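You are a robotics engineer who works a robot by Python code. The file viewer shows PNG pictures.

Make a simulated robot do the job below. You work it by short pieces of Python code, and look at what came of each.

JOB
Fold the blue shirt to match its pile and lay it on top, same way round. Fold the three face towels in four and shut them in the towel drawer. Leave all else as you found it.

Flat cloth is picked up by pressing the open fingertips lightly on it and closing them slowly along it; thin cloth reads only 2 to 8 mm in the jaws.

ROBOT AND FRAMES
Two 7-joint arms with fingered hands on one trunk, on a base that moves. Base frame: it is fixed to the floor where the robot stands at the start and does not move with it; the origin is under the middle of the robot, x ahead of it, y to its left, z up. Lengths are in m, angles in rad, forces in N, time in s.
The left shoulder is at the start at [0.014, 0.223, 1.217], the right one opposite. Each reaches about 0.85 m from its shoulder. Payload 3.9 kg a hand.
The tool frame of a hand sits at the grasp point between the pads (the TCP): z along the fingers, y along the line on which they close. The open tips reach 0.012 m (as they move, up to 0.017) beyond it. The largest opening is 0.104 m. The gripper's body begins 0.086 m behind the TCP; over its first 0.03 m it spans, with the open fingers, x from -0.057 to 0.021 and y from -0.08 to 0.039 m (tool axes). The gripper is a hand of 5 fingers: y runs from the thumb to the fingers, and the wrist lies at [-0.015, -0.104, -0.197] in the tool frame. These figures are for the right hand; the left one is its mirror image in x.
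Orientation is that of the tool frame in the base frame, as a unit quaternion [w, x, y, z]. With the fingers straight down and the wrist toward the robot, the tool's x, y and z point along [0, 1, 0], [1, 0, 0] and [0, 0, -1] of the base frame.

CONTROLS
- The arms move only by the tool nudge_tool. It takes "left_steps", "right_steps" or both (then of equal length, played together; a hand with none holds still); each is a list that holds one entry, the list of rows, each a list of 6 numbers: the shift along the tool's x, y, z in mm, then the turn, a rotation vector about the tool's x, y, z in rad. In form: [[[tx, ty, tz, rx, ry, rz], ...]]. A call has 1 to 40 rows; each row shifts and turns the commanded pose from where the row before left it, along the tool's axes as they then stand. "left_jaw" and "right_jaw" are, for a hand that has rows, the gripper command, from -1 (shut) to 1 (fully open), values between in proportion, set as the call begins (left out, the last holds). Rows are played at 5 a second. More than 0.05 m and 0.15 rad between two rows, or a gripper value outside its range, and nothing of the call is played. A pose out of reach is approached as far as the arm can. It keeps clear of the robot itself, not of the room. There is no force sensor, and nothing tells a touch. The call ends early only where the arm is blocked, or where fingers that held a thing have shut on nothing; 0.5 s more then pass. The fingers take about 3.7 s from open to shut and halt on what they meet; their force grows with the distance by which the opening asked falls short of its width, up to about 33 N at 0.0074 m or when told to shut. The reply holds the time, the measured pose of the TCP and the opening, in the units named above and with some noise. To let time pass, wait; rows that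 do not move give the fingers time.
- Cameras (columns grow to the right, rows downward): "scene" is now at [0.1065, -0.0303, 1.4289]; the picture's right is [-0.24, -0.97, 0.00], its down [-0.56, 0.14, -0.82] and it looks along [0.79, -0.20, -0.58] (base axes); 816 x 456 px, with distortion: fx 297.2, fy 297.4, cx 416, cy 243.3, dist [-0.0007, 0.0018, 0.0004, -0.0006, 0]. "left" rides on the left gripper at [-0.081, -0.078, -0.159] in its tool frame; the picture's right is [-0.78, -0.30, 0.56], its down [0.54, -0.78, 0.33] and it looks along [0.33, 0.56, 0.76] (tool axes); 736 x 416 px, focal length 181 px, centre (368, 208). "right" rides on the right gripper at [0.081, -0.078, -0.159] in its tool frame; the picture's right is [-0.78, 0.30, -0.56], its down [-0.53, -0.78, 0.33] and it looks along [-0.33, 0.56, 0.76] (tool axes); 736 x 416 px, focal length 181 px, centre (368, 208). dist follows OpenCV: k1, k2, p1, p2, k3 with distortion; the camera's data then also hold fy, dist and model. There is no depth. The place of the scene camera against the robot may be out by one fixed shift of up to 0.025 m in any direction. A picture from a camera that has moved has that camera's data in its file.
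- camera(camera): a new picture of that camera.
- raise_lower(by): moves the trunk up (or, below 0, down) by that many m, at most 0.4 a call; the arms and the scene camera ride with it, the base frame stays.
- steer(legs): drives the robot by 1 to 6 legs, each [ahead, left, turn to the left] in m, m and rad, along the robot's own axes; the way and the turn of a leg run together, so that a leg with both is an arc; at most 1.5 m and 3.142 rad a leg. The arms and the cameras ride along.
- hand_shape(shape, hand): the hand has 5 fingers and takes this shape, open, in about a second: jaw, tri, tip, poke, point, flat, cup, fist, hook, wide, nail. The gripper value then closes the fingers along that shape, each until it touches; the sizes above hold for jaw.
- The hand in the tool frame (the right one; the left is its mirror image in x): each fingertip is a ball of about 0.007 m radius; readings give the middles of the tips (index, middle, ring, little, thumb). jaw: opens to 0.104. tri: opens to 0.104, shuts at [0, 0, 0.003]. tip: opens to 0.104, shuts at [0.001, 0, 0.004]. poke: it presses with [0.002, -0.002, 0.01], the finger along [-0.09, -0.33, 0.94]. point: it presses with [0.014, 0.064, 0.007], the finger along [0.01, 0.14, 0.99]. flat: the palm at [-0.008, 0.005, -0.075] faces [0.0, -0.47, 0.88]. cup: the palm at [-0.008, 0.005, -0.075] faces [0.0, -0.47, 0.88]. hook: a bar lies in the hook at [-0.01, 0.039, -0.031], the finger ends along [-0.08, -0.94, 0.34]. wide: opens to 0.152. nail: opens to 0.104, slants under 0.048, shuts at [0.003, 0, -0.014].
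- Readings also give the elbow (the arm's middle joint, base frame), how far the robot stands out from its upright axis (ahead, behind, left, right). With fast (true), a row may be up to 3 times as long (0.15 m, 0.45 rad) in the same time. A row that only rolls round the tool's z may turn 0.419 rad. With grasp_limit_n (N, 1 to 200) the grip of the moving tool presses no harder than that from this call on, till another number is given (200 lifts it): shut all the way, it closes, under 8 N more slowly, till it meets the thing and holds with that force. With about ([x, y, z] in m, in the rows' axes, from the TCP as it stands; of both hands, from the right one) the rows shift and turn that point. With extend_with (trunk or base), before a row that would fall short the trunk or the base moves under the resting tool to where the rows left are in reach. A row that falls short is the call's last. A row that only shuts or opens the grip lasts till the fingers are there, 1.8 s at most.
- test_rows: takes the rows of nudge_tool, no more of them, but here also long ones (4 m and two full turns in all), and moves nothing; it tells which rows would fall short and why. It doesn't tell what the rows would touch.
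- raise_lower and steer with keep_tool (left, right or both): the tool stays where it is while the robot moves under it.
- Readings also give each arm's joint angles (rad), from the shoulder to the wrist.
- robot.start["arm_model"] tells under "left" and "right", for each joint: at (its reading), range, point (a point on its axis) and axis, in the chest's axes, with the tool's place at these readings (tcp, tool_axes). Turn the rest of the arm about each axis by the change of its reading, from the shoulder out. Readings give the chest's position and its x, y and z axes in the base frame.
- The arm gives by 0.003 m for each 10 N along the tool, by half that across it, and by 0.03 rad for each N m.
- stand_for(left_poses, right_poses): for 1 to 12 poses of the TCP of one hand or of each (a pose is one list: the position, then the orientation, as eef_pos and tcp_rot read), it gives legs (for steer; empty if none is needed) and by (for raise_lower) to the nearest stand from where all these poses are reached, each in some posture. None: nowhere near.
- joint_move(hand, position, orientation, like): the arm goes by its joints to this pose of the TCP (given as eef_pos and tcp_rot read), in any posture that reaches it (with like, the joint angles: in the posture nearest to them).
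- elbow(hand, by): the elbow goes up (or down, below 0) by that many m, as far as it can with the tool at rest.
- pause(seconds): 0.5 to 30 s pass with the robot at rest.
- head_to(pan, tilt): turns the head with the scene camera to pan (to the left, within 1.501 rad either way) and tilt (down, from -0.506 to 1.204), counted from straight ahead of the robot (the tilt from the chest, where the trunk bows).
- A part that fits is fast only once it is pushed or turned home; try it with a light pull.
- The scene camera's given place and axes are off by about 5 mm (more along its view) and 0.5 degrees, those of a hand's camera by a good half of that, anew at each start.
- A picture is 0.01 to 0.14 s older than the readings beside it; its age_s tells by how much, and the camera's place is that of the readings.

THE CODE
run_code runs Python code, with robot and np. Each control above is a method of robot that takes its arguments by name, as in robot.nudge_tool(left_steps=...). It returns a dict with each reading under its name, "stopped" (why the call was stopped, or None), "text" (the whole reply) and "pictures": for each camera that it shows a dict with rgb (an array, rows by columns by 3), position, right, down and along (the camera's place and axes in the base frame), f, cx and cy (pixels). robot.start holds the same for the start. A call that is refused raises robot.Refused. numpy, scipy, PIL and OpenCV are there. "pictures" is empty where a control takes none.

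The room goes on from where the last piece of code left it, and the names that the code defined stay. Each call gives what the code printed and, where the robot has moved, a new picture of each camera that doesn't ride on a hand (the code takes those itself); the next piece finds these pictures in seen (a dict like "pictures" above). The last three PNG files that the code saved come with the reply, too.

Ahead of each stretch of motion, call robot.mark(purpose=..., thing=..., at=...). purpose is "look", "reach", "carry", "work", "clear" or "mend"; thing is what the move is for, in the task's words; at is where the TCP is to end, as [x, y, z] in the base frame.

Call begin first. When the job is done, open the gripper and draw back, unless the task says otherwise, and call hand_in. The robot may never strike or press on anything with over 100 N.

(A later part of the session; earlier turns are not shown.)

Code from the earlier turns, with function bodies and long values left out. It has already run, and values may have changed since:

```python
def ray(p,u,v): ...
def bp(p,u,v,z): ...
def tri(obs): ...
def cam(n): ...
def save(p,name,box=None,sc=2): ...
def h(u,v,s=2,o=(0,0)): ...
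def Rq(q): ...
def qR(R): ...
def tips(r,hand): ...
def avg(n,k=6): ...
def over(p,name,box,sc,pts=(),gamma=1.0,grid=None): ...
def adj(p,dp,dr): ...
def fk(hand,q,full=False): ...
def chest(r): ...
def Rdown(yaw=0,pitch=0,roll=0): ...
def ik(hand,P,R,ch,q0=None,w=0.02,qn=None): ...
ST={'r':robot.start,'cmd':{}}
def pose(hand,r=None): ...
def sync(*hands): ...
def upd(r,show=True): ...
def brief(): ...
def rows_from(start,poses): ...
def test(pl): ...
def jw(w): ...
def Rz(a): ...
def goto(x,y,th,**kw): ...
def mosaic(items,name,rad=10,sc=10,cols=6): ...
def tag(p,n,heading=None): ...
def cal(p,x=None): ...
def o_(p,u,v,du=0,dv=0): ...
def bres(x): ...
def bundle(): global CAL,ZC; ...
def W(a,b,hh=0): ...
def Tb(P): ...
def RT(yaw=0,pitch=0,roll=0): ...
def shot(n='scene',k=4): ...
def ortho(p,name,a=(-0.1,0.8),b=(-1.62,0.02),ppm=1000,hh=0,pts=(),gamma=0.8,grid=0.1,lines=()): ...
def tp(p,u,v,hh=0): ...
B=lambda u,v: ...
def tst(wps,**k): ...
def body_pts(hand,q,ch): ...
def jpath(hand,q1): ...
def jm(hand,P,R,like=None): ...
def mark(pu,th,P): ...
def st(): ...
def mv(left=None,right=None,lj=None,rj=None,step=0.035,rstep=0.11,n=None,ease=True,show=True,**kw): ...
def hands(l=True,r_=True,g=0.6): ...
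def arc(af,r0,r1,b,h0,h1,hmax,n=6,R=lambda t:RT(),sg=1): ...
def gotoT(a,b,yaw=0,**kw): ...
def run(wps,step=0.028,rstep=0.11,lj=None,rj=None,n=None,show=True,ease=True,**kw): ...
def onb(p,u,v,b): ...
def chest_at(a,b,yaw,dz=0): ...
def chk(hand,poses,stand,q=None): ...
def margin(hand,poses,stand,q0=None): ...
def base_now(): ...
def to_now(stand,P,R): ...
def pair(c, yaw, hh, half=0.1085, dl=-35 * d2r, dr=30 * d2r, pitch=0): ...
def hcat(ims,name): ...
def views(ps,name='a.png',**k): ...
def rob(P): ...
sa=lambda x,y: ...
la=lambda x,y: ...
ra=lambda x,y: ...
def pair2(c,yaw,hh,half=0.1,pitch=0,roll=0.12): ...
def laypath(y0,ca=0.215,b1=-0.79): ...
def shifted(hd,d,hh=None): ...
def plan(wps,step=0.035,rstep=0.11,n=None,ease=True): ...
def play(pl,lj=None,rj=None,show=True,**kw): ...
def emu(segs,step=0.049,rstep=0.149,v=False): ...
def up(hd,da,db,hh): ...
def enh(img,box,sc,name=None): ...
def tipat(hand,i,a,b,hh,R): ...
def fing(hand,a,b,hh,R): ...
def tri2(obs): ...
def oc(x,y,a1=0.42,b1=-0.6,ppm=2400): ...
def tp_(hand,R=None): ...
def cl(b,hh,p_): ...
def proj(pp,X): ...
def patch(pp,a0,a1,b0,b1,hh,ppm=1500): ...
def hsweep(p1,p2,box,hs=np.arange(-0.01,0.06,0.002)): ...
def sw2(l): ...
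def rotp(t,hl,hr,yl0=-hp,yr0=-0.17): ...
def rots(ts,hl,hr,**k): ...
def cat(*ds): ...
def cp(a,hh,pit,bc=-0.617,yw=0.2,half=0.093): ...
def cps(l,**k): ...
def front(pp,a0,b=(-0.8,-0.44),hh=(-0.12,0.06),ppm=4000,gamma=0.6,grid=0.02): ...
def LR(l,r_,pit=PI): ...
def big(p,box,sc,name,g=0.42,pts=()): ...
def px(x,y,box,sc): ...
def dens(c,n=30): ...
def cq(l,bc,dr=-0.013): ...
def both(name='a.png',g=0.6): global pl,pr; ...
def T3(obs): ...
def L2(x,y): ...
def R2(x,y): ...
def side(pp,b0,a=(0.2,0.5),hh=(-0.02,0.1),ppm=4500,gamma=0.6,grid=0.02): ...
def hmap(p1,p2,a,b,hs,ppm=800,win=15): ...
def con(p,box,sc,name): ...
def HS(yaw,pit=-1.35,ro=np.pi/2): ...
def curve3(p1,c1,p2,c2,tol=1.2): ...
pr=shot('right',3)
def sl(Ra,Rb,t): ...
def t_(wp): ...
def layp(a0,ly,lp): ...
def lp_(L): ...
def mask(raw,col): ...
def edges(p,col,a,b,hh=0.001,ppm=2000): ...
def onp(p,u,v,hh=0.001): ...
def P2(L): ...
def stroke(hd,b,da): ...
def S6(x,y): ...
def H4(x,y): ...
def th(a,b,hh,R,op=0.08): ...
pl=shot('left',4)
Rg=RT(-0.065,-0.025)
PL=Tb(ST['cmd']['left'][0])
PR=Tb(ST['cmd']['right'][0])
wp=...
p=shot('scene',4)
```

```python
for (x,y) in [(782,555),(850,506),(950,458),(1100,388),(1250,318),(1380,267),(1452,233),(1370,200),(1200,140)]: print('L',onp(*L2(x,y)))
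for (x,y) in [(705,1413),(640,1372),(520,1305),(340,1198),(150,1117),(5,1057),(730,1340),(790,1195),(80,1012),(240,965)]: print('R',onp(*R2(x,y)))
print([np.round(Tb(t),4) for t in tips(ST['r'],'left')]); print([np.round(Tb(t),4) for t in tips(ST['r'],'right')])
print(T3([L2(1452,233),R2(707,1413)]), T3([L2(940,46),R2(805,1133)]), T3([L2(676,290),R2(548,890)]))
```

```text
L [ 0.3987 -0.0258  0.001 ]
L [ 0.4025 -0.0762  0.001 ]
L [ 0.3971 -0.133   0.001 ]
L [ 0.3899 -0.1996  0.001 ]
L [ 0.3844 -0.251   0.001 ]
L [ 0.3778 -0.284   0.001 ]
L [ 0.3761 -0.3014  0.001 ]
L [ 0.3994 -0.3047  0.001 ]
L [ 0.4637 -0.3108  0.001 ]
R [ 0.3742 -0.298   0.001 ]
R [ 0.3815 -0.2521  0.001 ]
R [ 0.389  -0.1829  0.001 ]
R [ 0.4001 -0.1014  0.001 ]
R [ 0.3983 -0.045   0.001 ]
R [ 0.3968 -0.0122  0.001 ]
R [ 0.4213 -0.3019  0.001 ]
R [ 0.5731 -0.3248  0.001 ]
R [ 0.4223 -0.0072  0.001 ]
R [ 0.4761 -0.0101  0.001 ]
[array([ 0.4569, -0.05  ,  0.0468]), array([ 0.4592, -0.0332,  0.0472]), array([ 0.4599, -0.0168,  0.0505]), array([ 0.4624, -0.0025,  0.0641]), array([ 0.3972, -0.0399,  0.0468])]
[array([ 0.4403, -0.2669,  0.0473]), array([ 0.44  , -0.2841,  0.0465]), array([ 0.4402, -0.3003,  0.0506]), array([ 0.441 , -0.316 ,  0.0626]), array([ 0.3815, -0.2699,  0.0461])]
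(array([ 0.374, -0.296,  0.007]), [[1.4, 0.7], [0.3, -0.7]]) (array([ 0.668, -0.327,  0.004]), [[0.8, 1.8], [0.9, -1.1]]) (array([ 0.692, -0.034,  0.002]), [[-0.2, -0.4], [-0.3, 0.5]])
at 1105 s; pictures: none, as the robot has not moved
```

```python
dv=np.array([np.cos(-0.065),np.sin(-0.065)])
L0=np.array([0.4345,-0.042]); R0=np.array([0.4135,-0.270])
mark('reach','green face towel',W(*L0,0.0075))
run({'left':[(W(*L0,0.0075),Rg)],'right':[(W(*R0,0.0075),Rg)]},n=5)
L1=L0+0.02*dv; R1=R0+0.02*dv
mark('work','green face towel',W(*L1,0.0075))
mv(left=[(W(*L1,0.0075),Rg)],right=[(W(*R1,0.0075),Rg)],n=10,ease=False,lj=0,rj=0)
both('a.png')
```

```text
t 1106.1
left T [ 0.4346 -0.0419  0.0103] err [0.1 0.1 2.8] rot [ 0.    -0.002 -0.007] w 0.046 tips h [7.2, 7.6, 10.9, 24.5, 7.2]
right T [ 0.4138 -0.2688  0.0106] err [0.3 1.2 3.1] rot [-0.003 -0.005  0.008] w 0.0442 tips h [8.1, 7.3, 11.4, 23.4, 6.8]
t 1108.7
left T [ 0.4556 -0.0454  0.0114] err [ 1.1 -2.1  3.9] rot [-0.004 -0.003  0.001] w 0.0 tips h [8.2, 8.2, 10.6, 23.4, 7.2]
right T [ 0.4338 -0.2694  0.0113] err [0.3 1.9 3.8] rot [ 0.001 -0.003  0.001] w 0.0 tips h [7.2, 7.0, 11.2, 22.6, 7.6]
at 1109 s; pictures: scene, a.png
```

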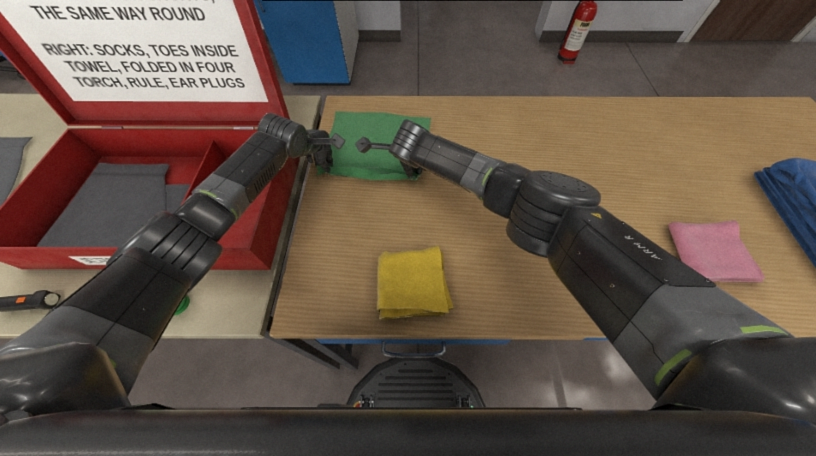

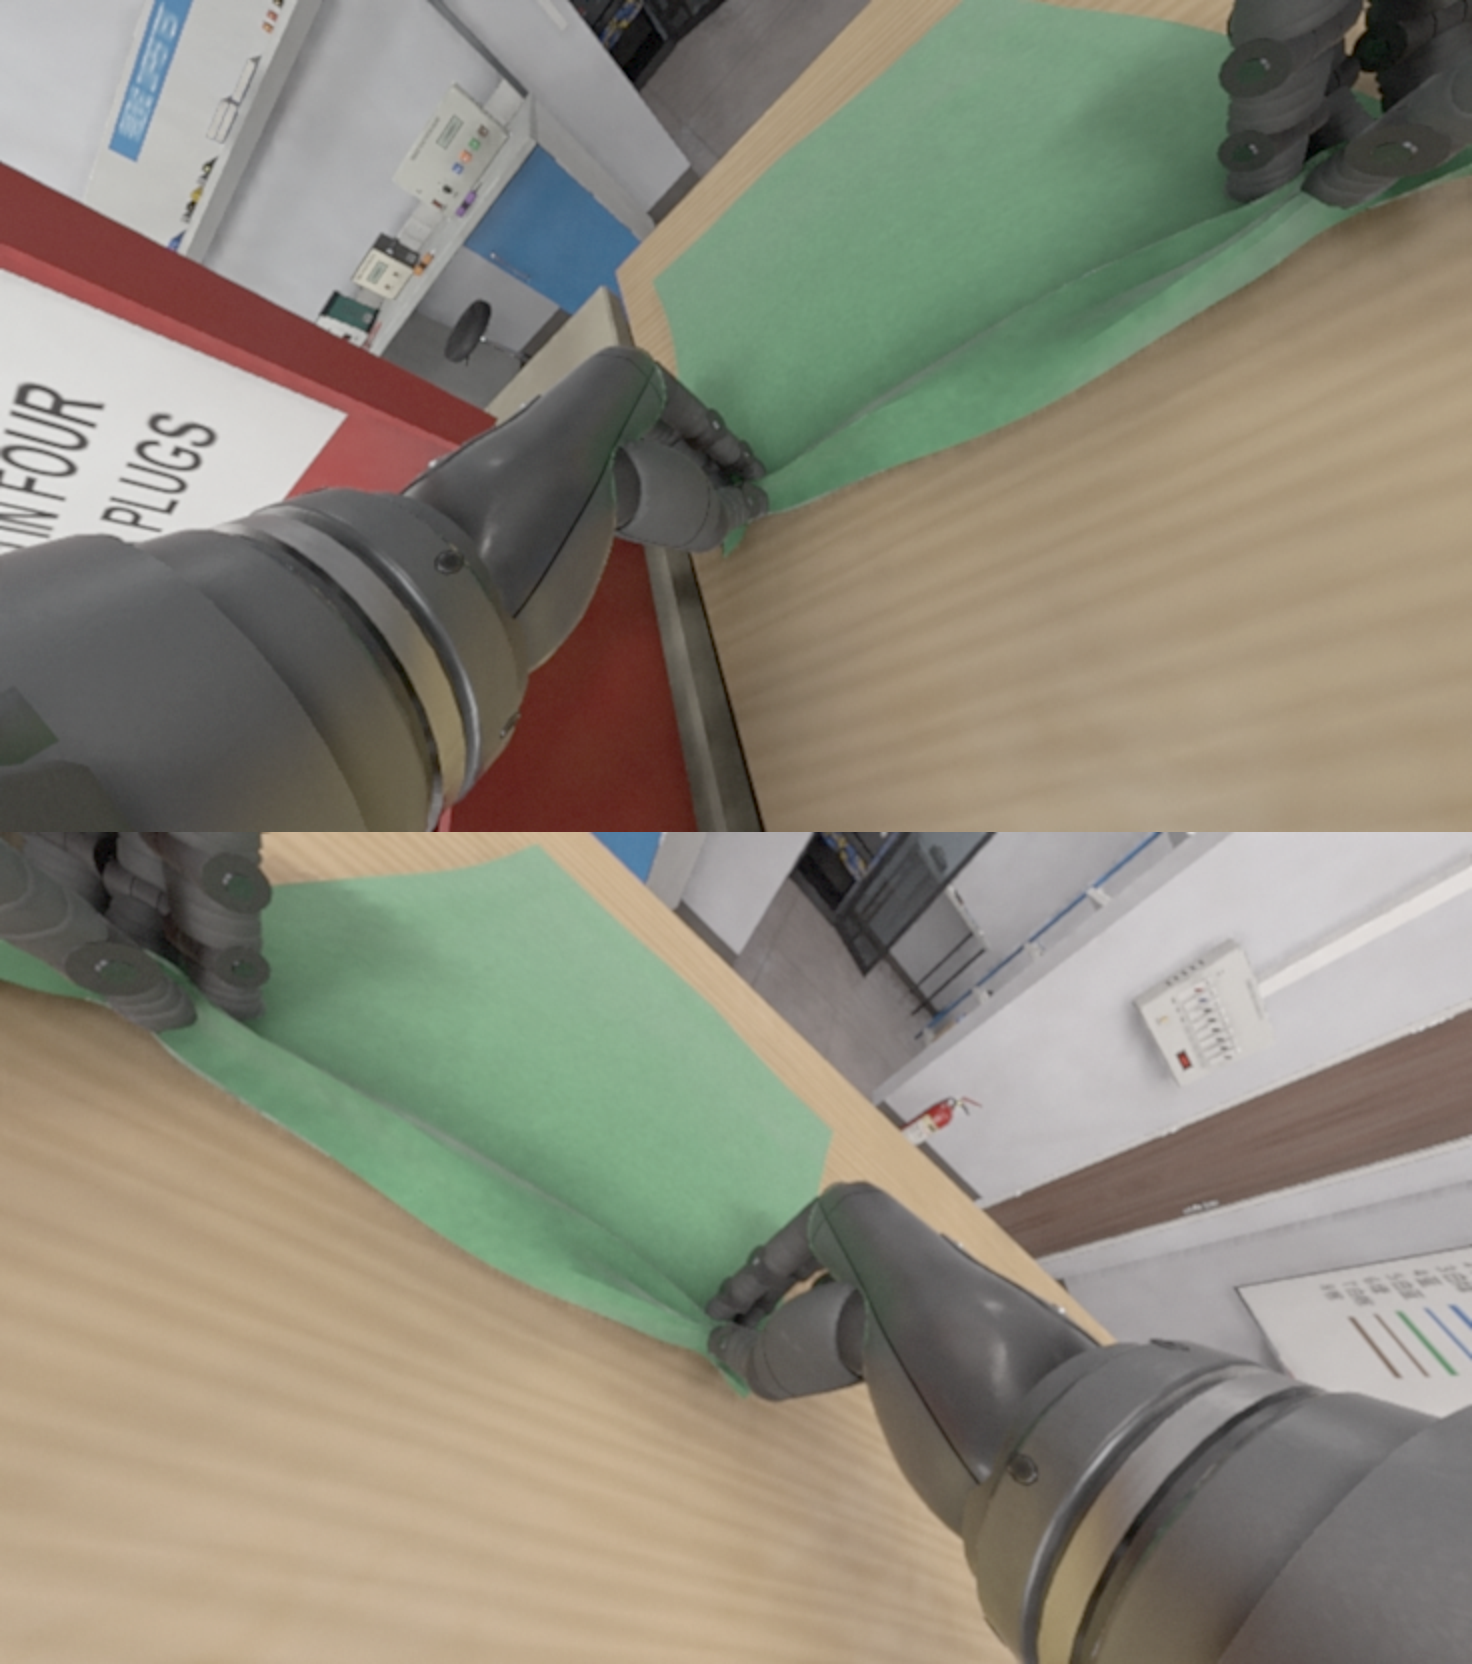

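```python
hw=0.114
def pair(a,bc,hh,pit=0,yaw=0):
    R=RT(yaw,pit); d=np.array([-np.sin(yaw),np.cos(yaw)])*hw
    return (W(a+d[0],bc+d[1],hh),R),(W(a-d[0],bc-d[1],hh),R)
def WP(lst): 
    q=[pair(*x) for x in lst]; return {'left':[x[0] for x in q],'right':[x[1] for x in q]}
S=(-0.204,-0.287,0.0015)
for bc,a0 in [(-0.565,0.18),(-0.565,0.22),(-0.54,0.22)]:
  for pit in (0,-0.2):
    c=[(0.435,-0.17,0.08,-0.1,-0.065),(0.39,-0.30,0.24,-0.2,-0.03),(a0+0.06,bc+0.07,0.31,pit,0),(a0,bc,0.30,pit,0)]
    f=[(a0+0.02,bc,0.24,pit,0),(a0+0.15,bc,0.11,0,0),(a0+0.11,bc,0.07,-0.1,0),(a0+0.055,bc,0.015,-0.1,0)]
    print(bc,a0,pit,emu([(S,WP(c+f))]))
```

```text
-0.565 0.18 0 (21, 'every row is in reach')
-0.565 0.18 -0.2 (21, 'every row is in reach')
-0.565 0.22 0 (21, 'every row is in reach')
-0.565 0.22 -0.2 (21, 'every row is in reach')
-0.54 0.22 0 (20, 'every row is in reach')
-0.54 0.22 -0.2 (20, 'every row is in reach')
at 1109 s; pictures: scene
```

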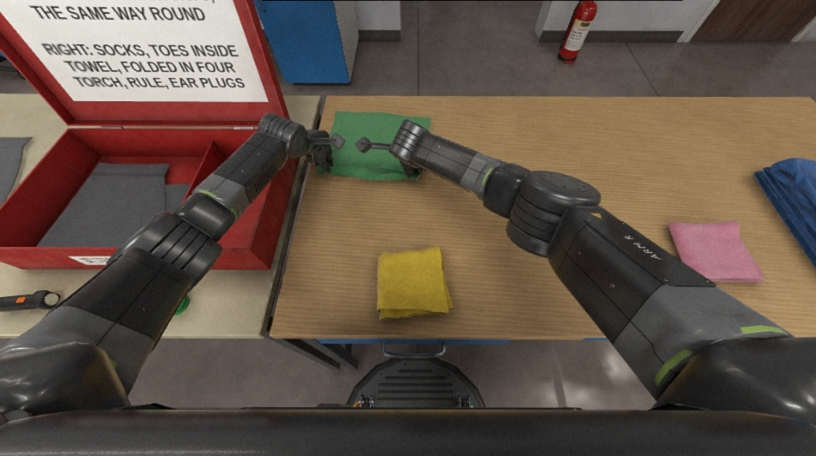

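```python
hw=0.1145
bc,a0=-0.565,0.17
mark('carry','green face towel',W(a0,bc+hw,0.30))
run(WP([(0.437,-0.168,0.085,-0.08,-0.085)]))
both('a.png')
```

```text
t 1110.8
left T [ 0.4472 -0.0543  0.0855] err [ 0.5 -0.4  0.5] rot [-0.    -0.002  0.001] w 0.0 tips h [82.0, 82.9, 84.7, 97.7, 80.7]
right T [ 0.4275 -0.2811  0.0857] err [0.2 1.  0.7] rot [-0.002 -0.004  0.003] w 0.0 tips h [81.8, 81.9, 85.7, 97.2, 82.9]
at 1111 s; pictures: scene, a.png
```

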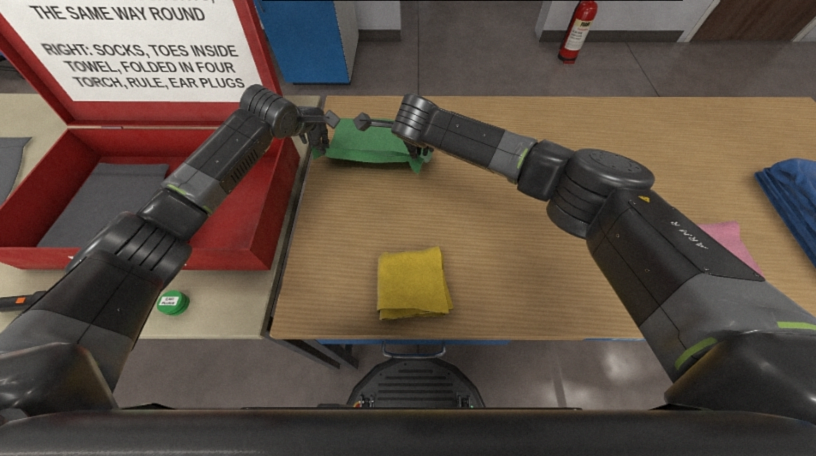

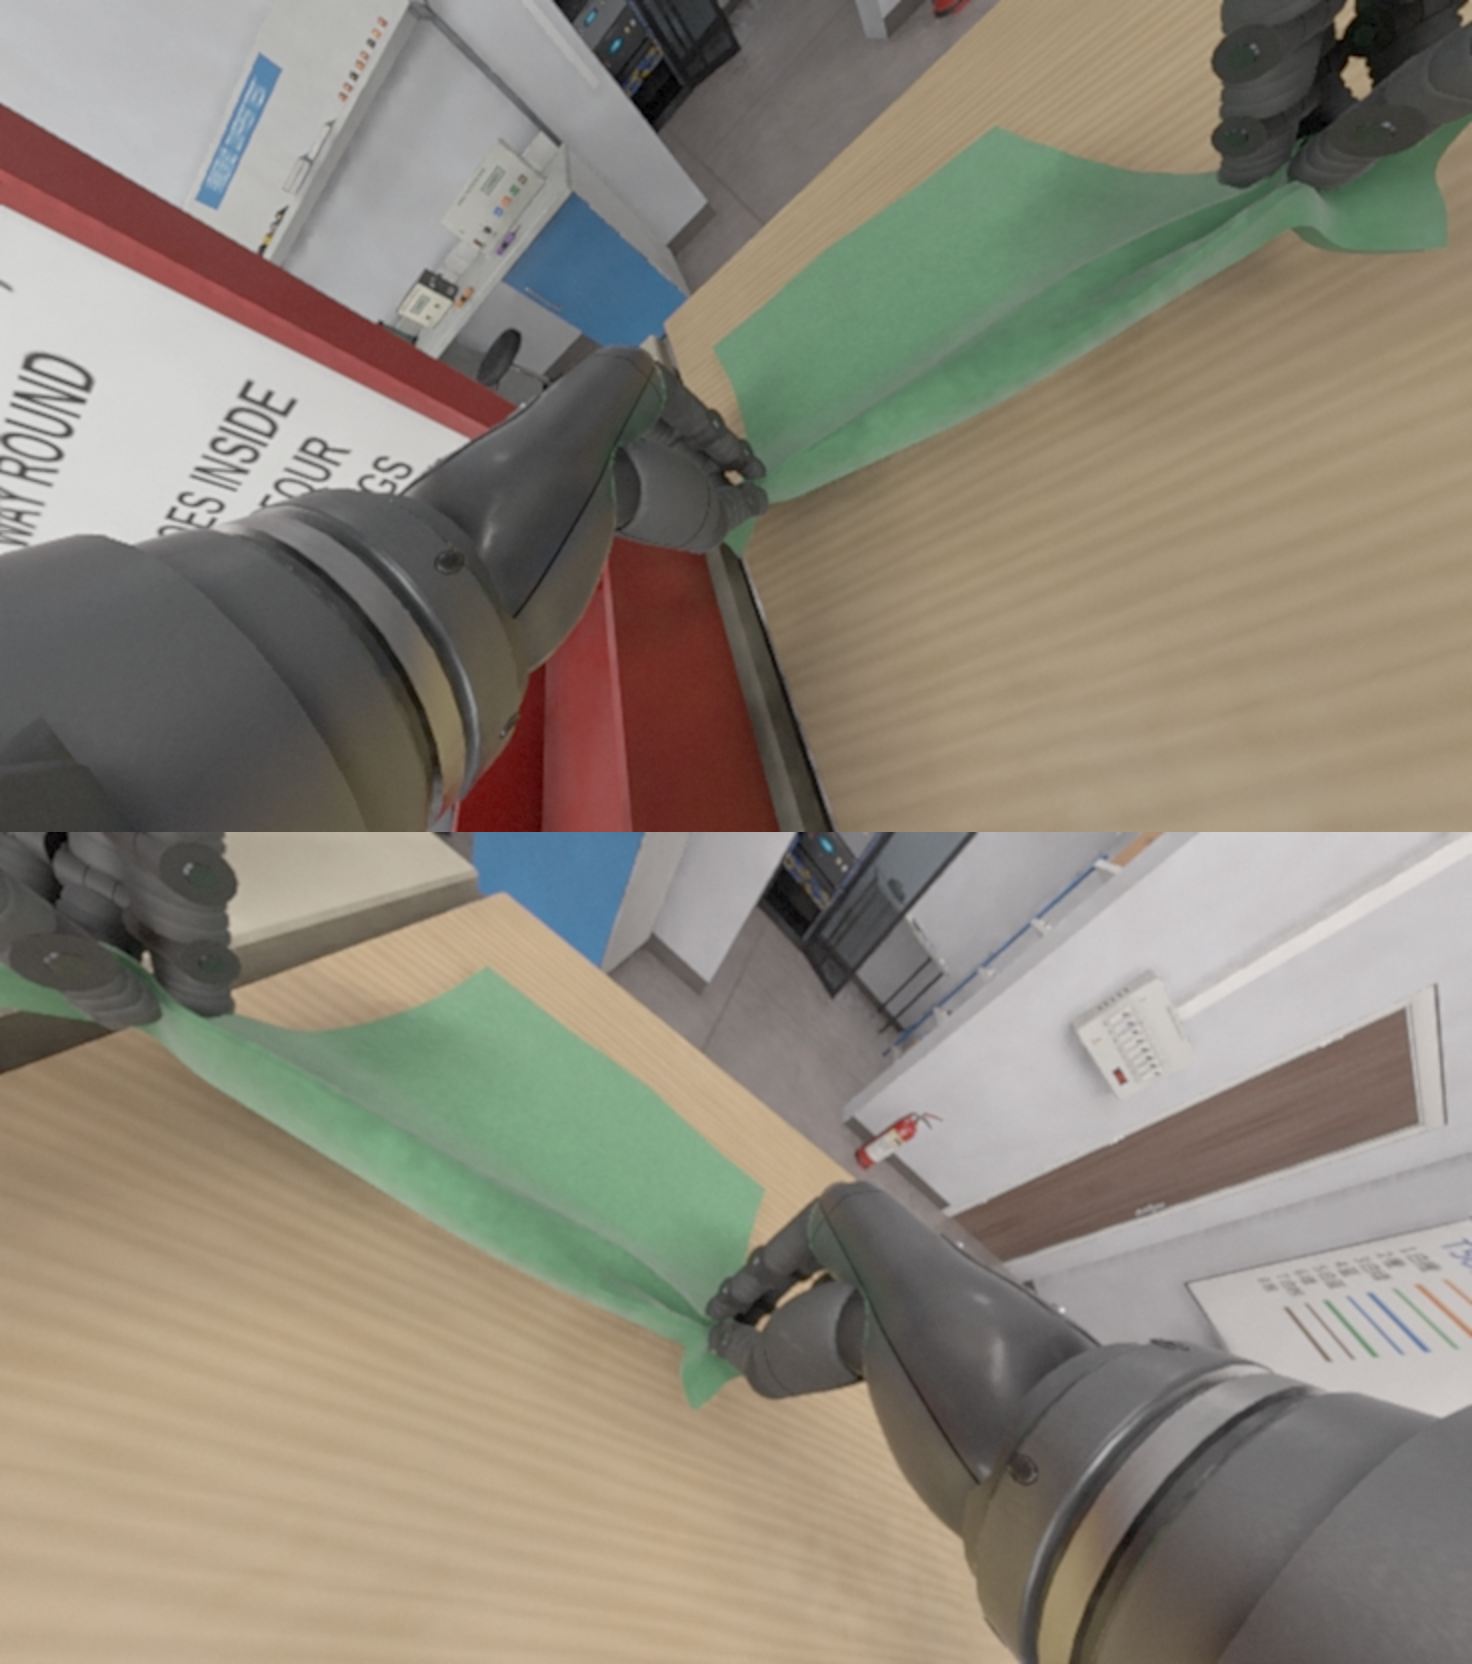

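```python
run(WP([(0.41,-0.27,0.235,-0.15,-0.04),(0.27,-0.48,0.305,-0.05,0),(a0,bc,0.30,0,0)]))
both('a.png'); p=shot('scene',4); over(p,'s.png',(300,60,760,380),3,[],0.8,grid=20)
```

```text
t 1117.1
left T [ 0.1701 -0.4508  0.3006] err [ 0.1 -0.3  0.6] rot [ 0.001 -0.004 -0.001] w 0.0 tips h [296.8, 299.1, 299.9, 312.8, 296.6]
right T [ 0.1702 -0.6788  0.302 ] err [0.2 0.7 2. ] rot [-0.    -0.    -0.003] w 0.0 tips h [297.8, 297.9, 302.0, 313.3, 299.9]
at 1119 s; pictures: scene, a.png, s.png
```

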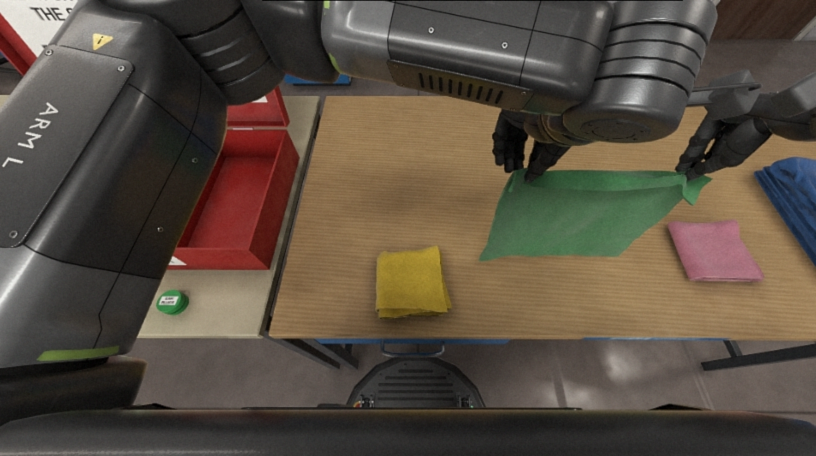

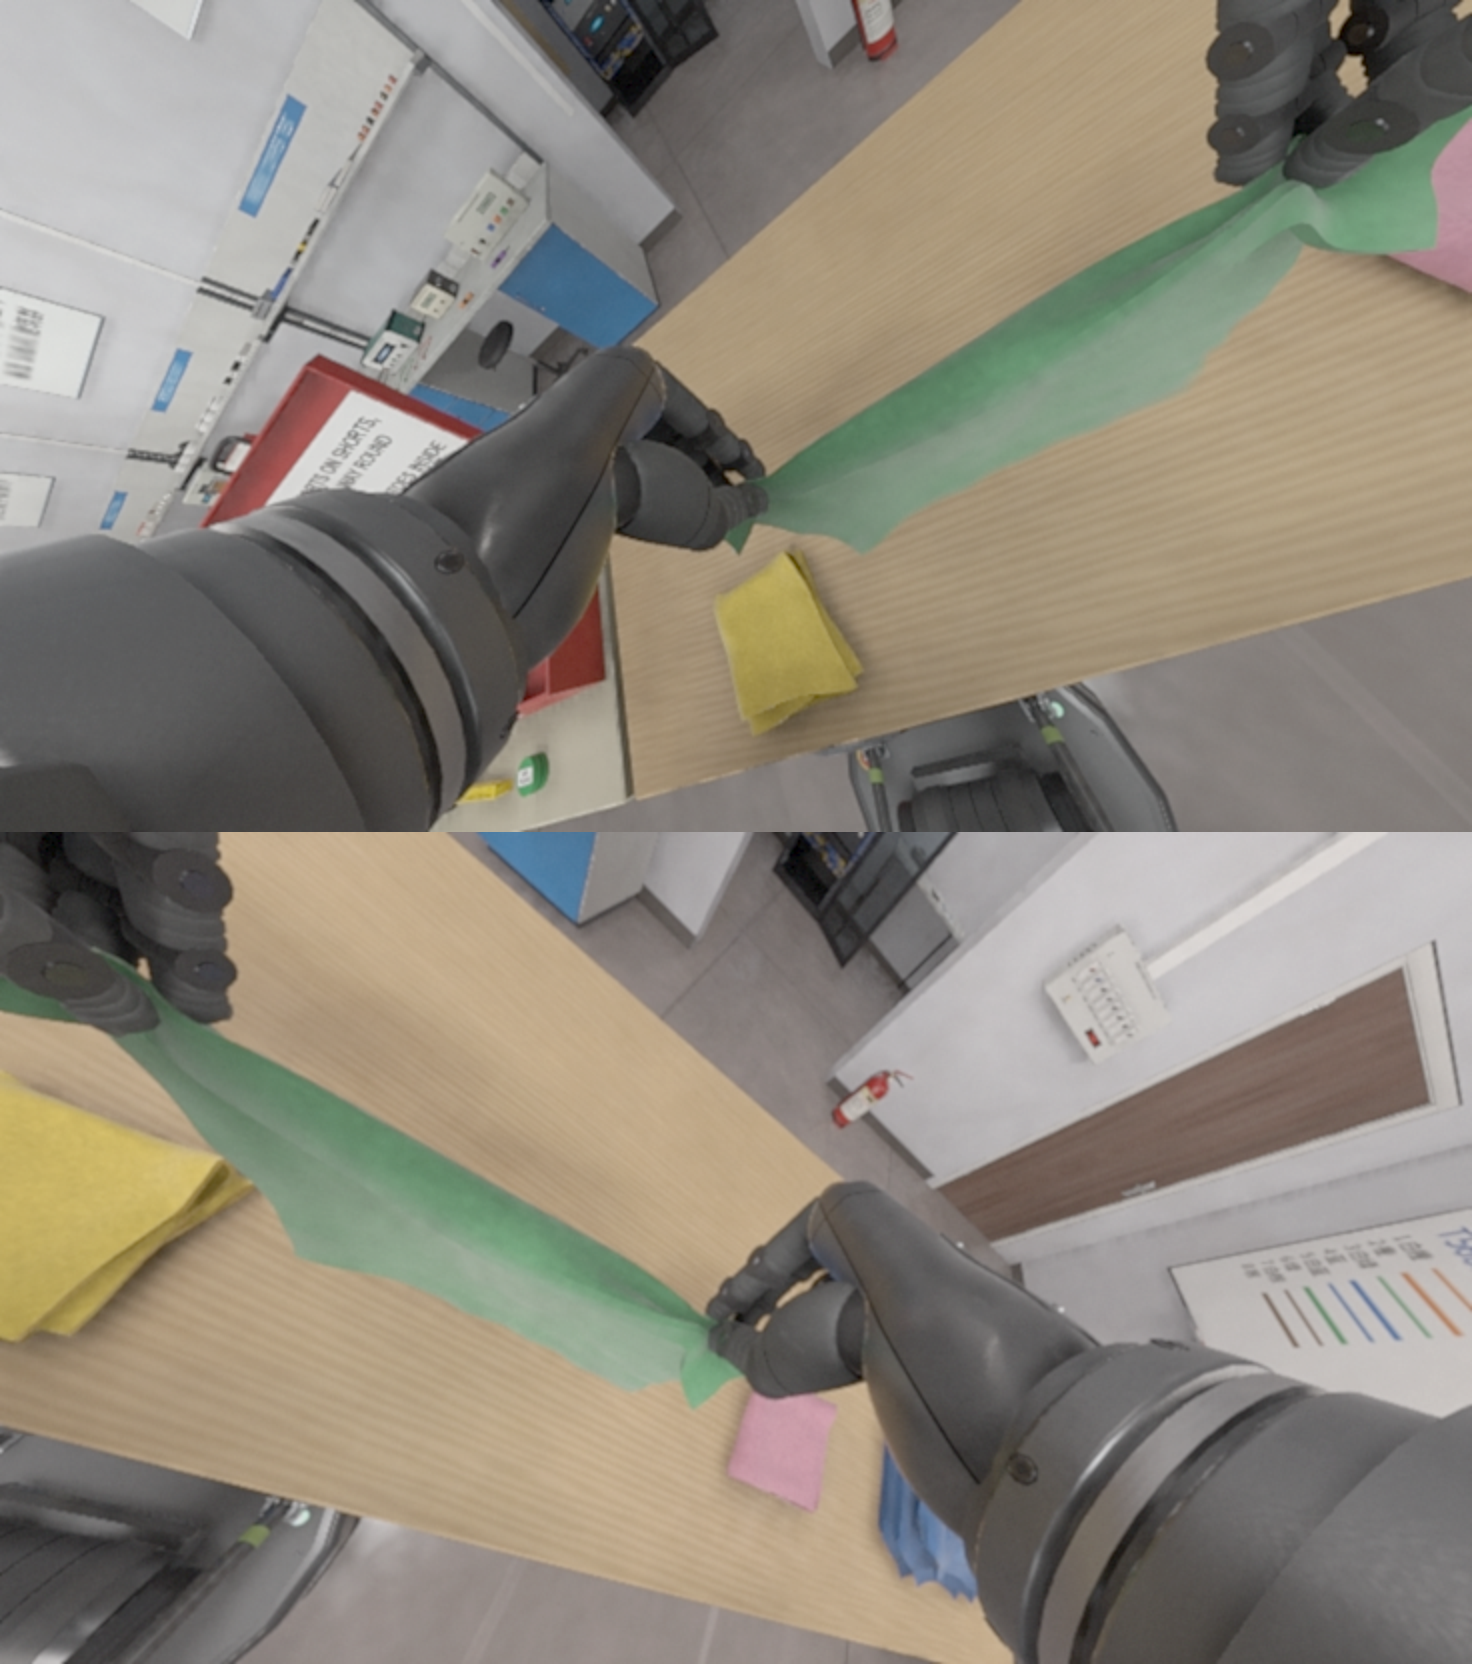

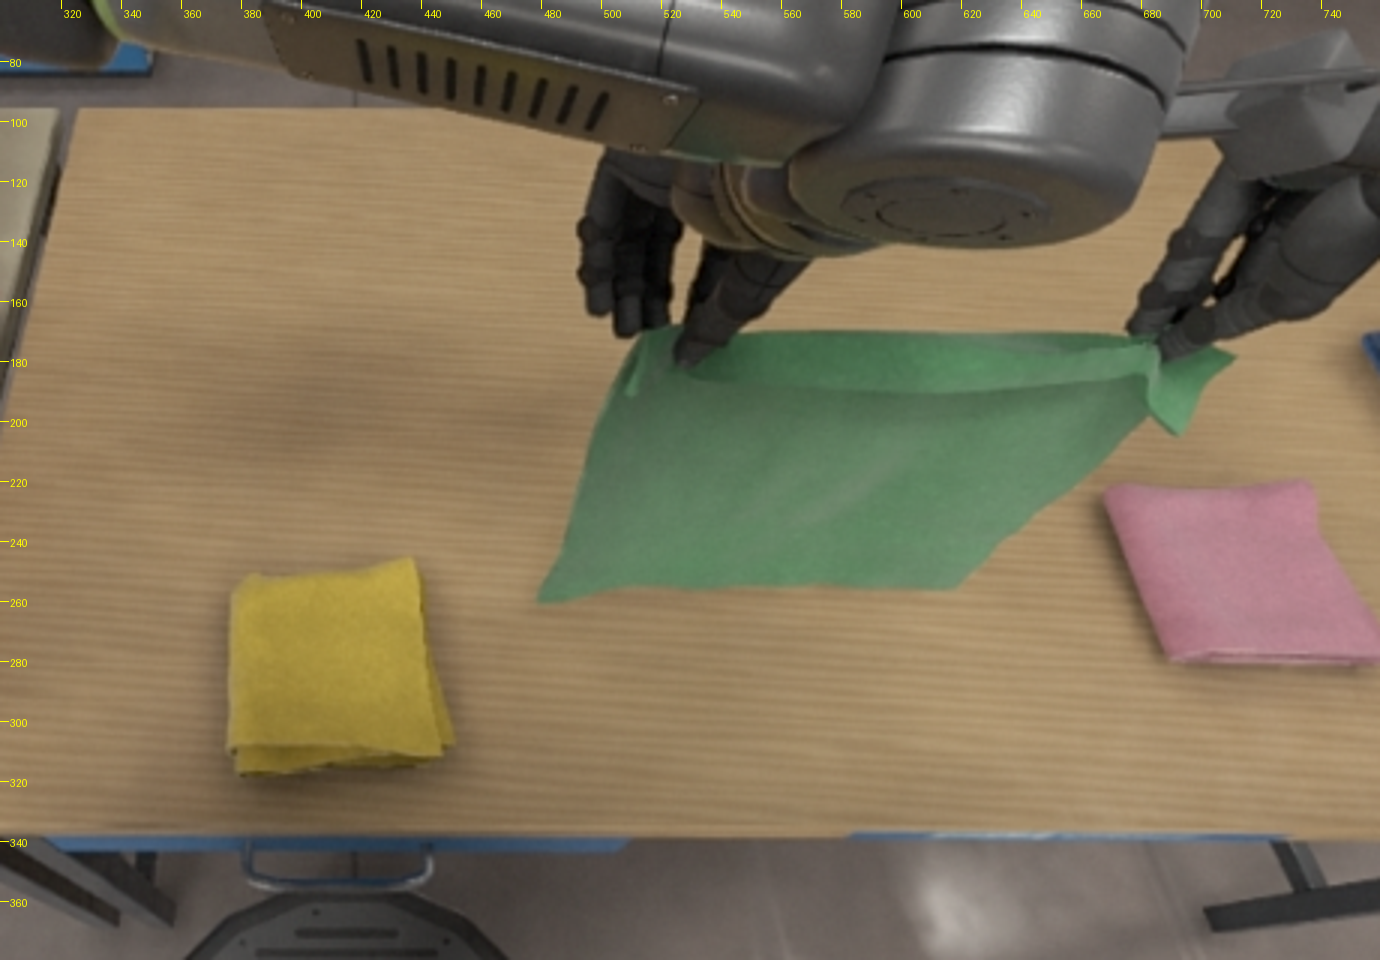

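```python
S3=lambda x,y:(p,300+x/3-0.5,60+y/3-0.5)
print('low left',T3([S3(538,602),L2(863,555),R2(298,1256)]))
print('low right',T3([S3(957,589),L2(1186,396),R2(630,1391)]))
print('held right corner',T3([S3(1178,436),L2(1435,250),R2(694,1409)]))
print('held left corner',T3([S3(631,397),L2(739,554)]))
```

```text
low left (array([ 0.151, -0.428,  0.04 ]), [[0.4, 0.6], [-0.2, 0.3], [0.7, -1.0]])
low right (array([ 0.157, -0.721,  0.053]), [[-0.4, -0.1], [0.3, -0.8], [-0.4, 0.5]])
held right corner (array([ 0.129, -0.692,  0.269]), [[0.9, 0.2], [-2.6, -0.3], [-0.5, 0.0]])
held left corner (array([ 0.142, -0.426,  0.283]), [[0.1, 0.1], [-0.2, -0.1]])
at 1119 s; pictures: none, as the robot has not moved
```

```python
mark('work','green face towel',W(0.2,bc+hw,0.02))
run(WP([(0.195,bc,0.255,0,0),(0.255,bc,0.19,0,0),(0.318,bc,0.122,0,0),(0.298,bc,0.097,-0.02,0),(0.255,bc,0.075,-0.03,0)]),step=0.02)
both('a.png'); p=shot('scene',4); over(p,'s.png',(300,60,760,380),3,[],0.8,grid=20)
```

```text
t 1123.3
left T [ 0.2549 -0.4505  0.0757] err [-0.1 -0.   0.7] rot [ 0.004  0.004 -0.003] w 0.0 tips h [72.0, 72.7, 75.1, 88.0, 72.8]
right T [ 0.2558 -0.6788  0.0768] err [0.8 0.7 1.8] rot [-0.002  0.005  0.001] w 0.0 tips h [72.7, 72.8, 76.9, 88.2, 74.5]
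at 1124 s; pictures: scene, a.png, s.png
```

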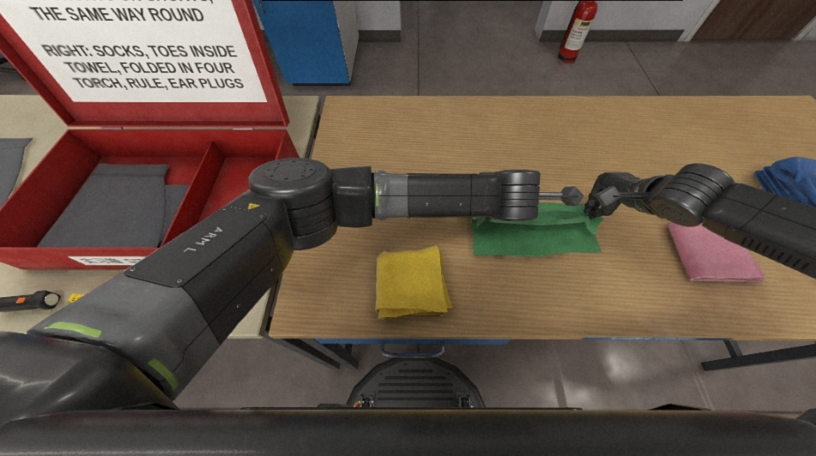

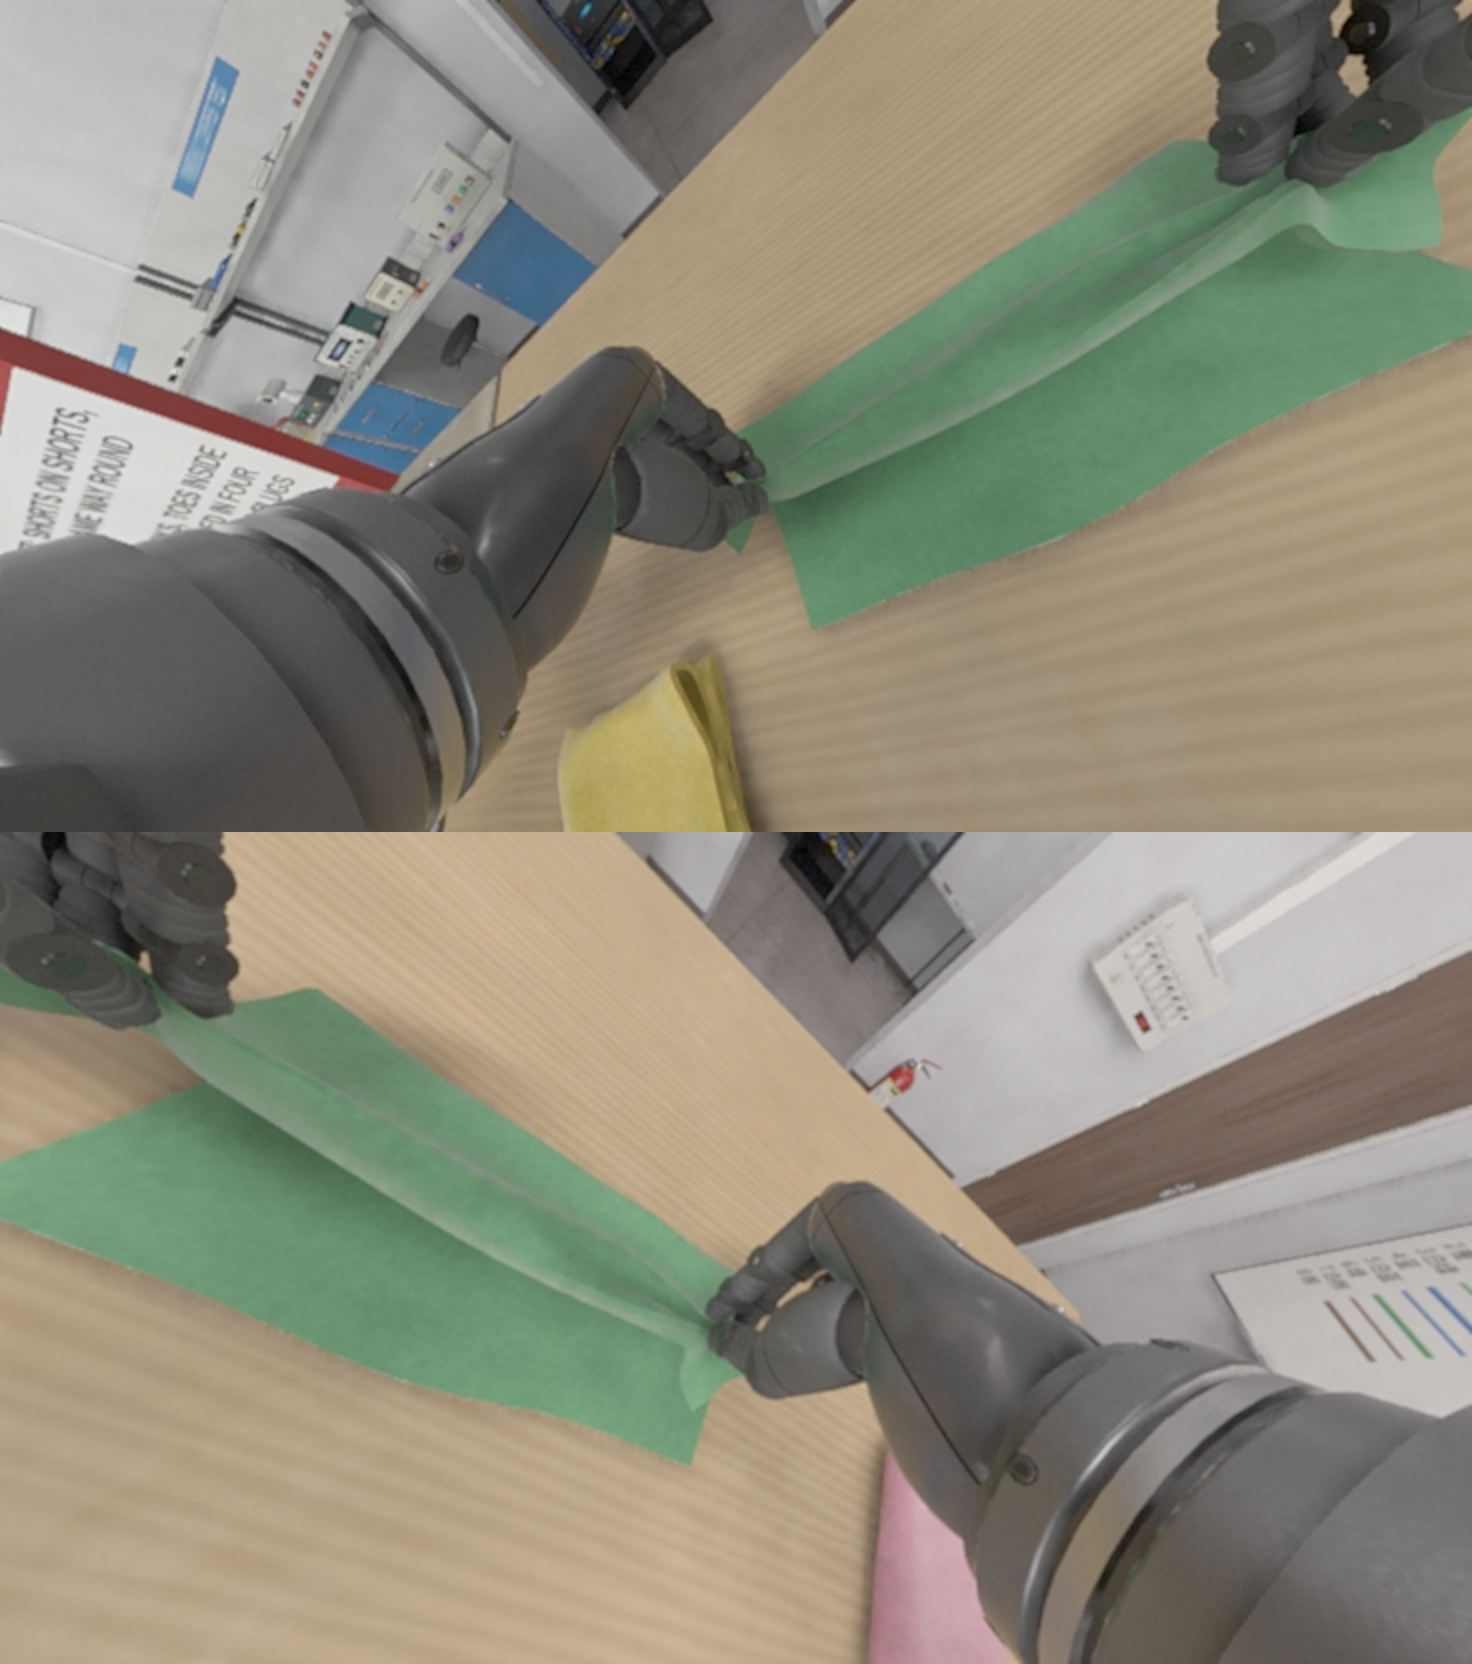

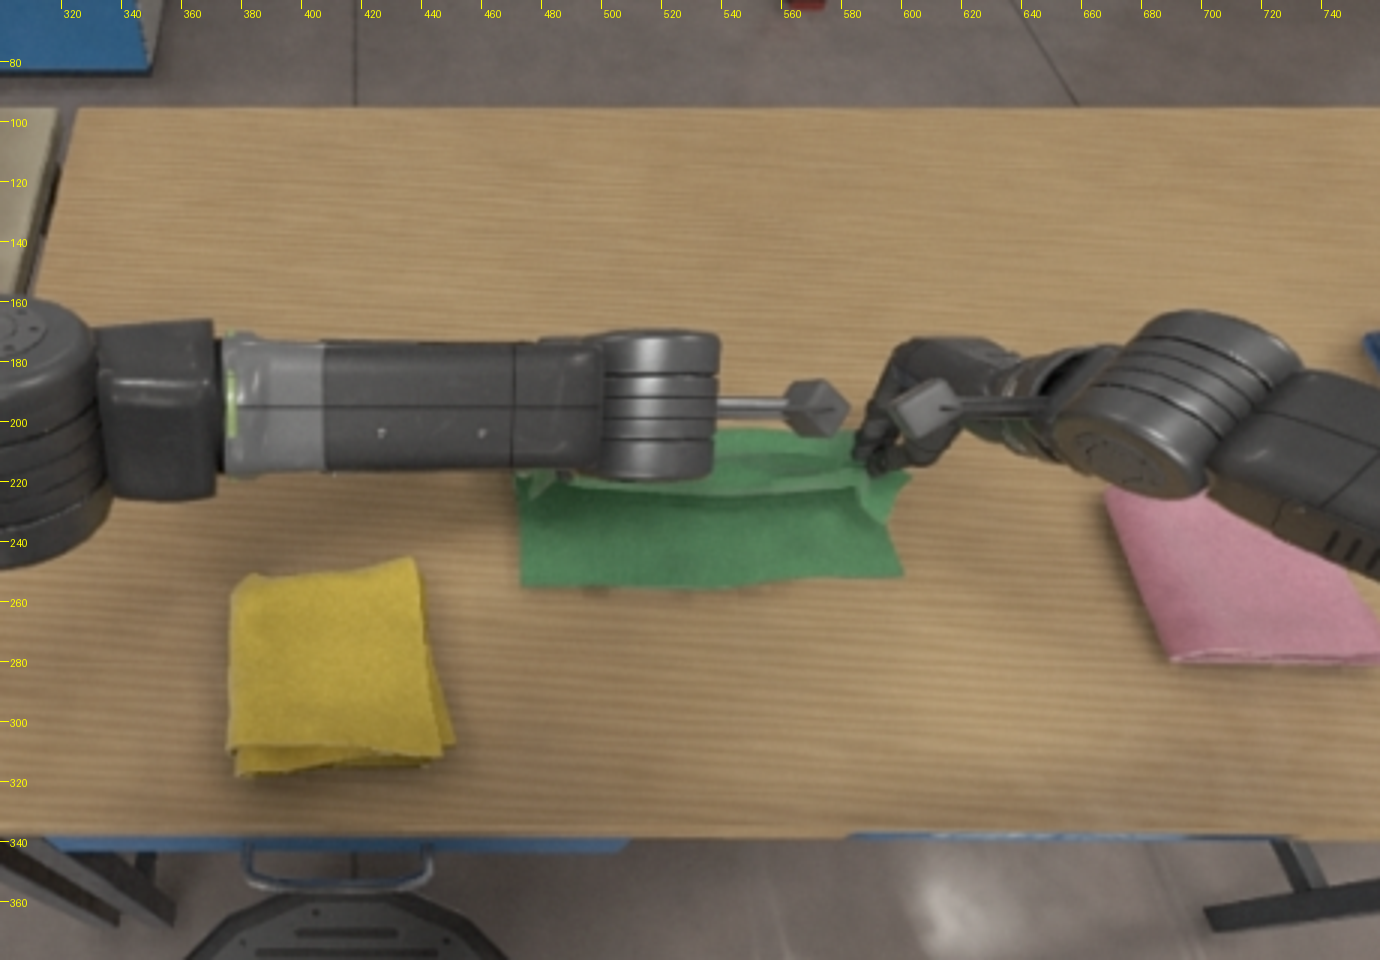

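```python
for q in [L2(813,629),L2(950,578),L2(1100,518),L2(1240,436),L2(1460,335),L2(778,510),R2(692,1465),R2(520,1408),R2(380,1372),R2(200,1298),R2(10,1222),R2(10,1160),R2(200,1083),S3(521,587),S3(700,588),S3(904,577)]: print(onp(*q))
print('held right corner',T3([S3(884,525),L2(1440,246),R2(694,1409)]))
print('held left corner',T3([S3(533,499),L2(739,554)]))
print('fold',T3([R2(315,990),S3(520,440)]))
print(curve3(pl,[L2(900,450)[1:],L2(1000,398)[1:],L2(1100,342)[1:],L2(1200,277)[1:]],pr,[R2(*q)[1:] for q in [(170,1055),(220,1093),(300,1142),(400,1205),(500,1262),(600,1308),(680,1345)]]))
```

```text
[ 0.1854 -0.4264  0.001 ]
[ 0.1837 -0.5096  0.001 ]
[ 0.1838 -0.5797  0.001 ]
[ 0.1923 -0.6385  0.001 ]
[ 0.1948 -0.704   0.001 ]
[ 0.2601 -0.4326  0.001 ]
[ 0.1955 -0.7239  0.001 ]
[ 0.1898 -0.6193  0.001 ]
[ 0.1828 -0.5601  0.001 ]
[ 0.1842 -0.496   0.001 ]
[ 0.1849 -0.4445  0.001 ]
[ 0.2018 -0.4276  0.001 ]
[ 0.2583 -0.4296  0.001 ]
[ 0.1844 -0.424   0.001 ]
[ 0.1838 -0.5622  0.001 ]
[ 0.1937 -0.7224  0.001 ]
held right corner (array([ 0.215, -0.691,  0.044]), [[0.3, -0.1], [-2.2, 0.3], [-0.3, 0.5]])
held left corner (array([ 0.227, -0.427,  0.06 ]), [[0.1, 0.1], [-0.2, -0.2]])
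fold (array([ 0.314, -0.431,  0.023]), [[-2.5, 3.8], [0.0, -1.8]])
[((449.75, 224.75), [0.23, -0.526, 0.071], 0.0), ((499.75, 198.75), [0.219, -0.562, 0.099], 0.0), ((549.75, 170.75), [0.211, -0.58, 0.124], 0.1), ((599.75, 138.25), [0.2, -0.58, 0.158], 0.1)]
at 1124 s; pictures: none, as the robot has not moved
```

```python
run(WP([(0.236,-0.577,0.05,0.0,0.03),(0.229,-0.580,0.021,0.0,0.04)]),step=0.016)
mark('clear','green face towel',W(0.229,-0.47,0.06))
q=WP([(0.229,-0.580,0.023,0.0,0.04)]); mv(left=q['left'],right=q['right'],n=4,lj=0.04,rj=0.04)
run(WP([(0.225,-0.580,0.07,-0.03,0.04)]))
both('a.png'); p=shot('scene',4); over(p,'s.png',(300,60,760,380),3,[],0.8,grid=20)
```

```text
t 1125.3
left T [ 0.2243 -0.4653  0.0221] err [-0.2  0.3  1.1] rot [ 0.004 -0.001 -0.003] w 0.0 tips h [18.3, 20.4, 21.5, 34.4, 19.5]
right T [ 0.2336 -0.6937  0.0225] err [-0.   0.7  1.5] rot [-0.004  0.001  0.003] w 0.0 tips h [18.3, 18.4, 22.6, 34.0, 20.4]
t 1127.1
left T [ 0.2246 -0.4651  0.0233] err [0.1 0.5 0.3] rot [ 0.006 -0.    -0.003] w 0.0413 tips h [19.0, 20.0, 23.7, 35.6, 19.3]
right T [ 0.2341 -0.6942  0.0239] err [0.5 0.2 0.9] rot [-0.004  0.001  0.003] w 0.0403 tips h [19.5, 20.1, 23.1, 35.8, 20.6]
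t 1128.8
left T [ 0.2202 -0.465   0.0706] err [-0.2  0.6  0.6] rot [ 0.005  0.    -0.003] w 0.0413 tips h [67.1, 68.0, 71.7, 83.8, 65.8]
right T [ 0.2303 -0.6942  0.0713] err [0.7 0.2 1.3] rot [-0.004  0.     0.002] w 0.0403 tips h [67.8, 68.4, 71.4, 84.1, 67.2]
at 1129 s; pictures: scene, a.png, s.png
```

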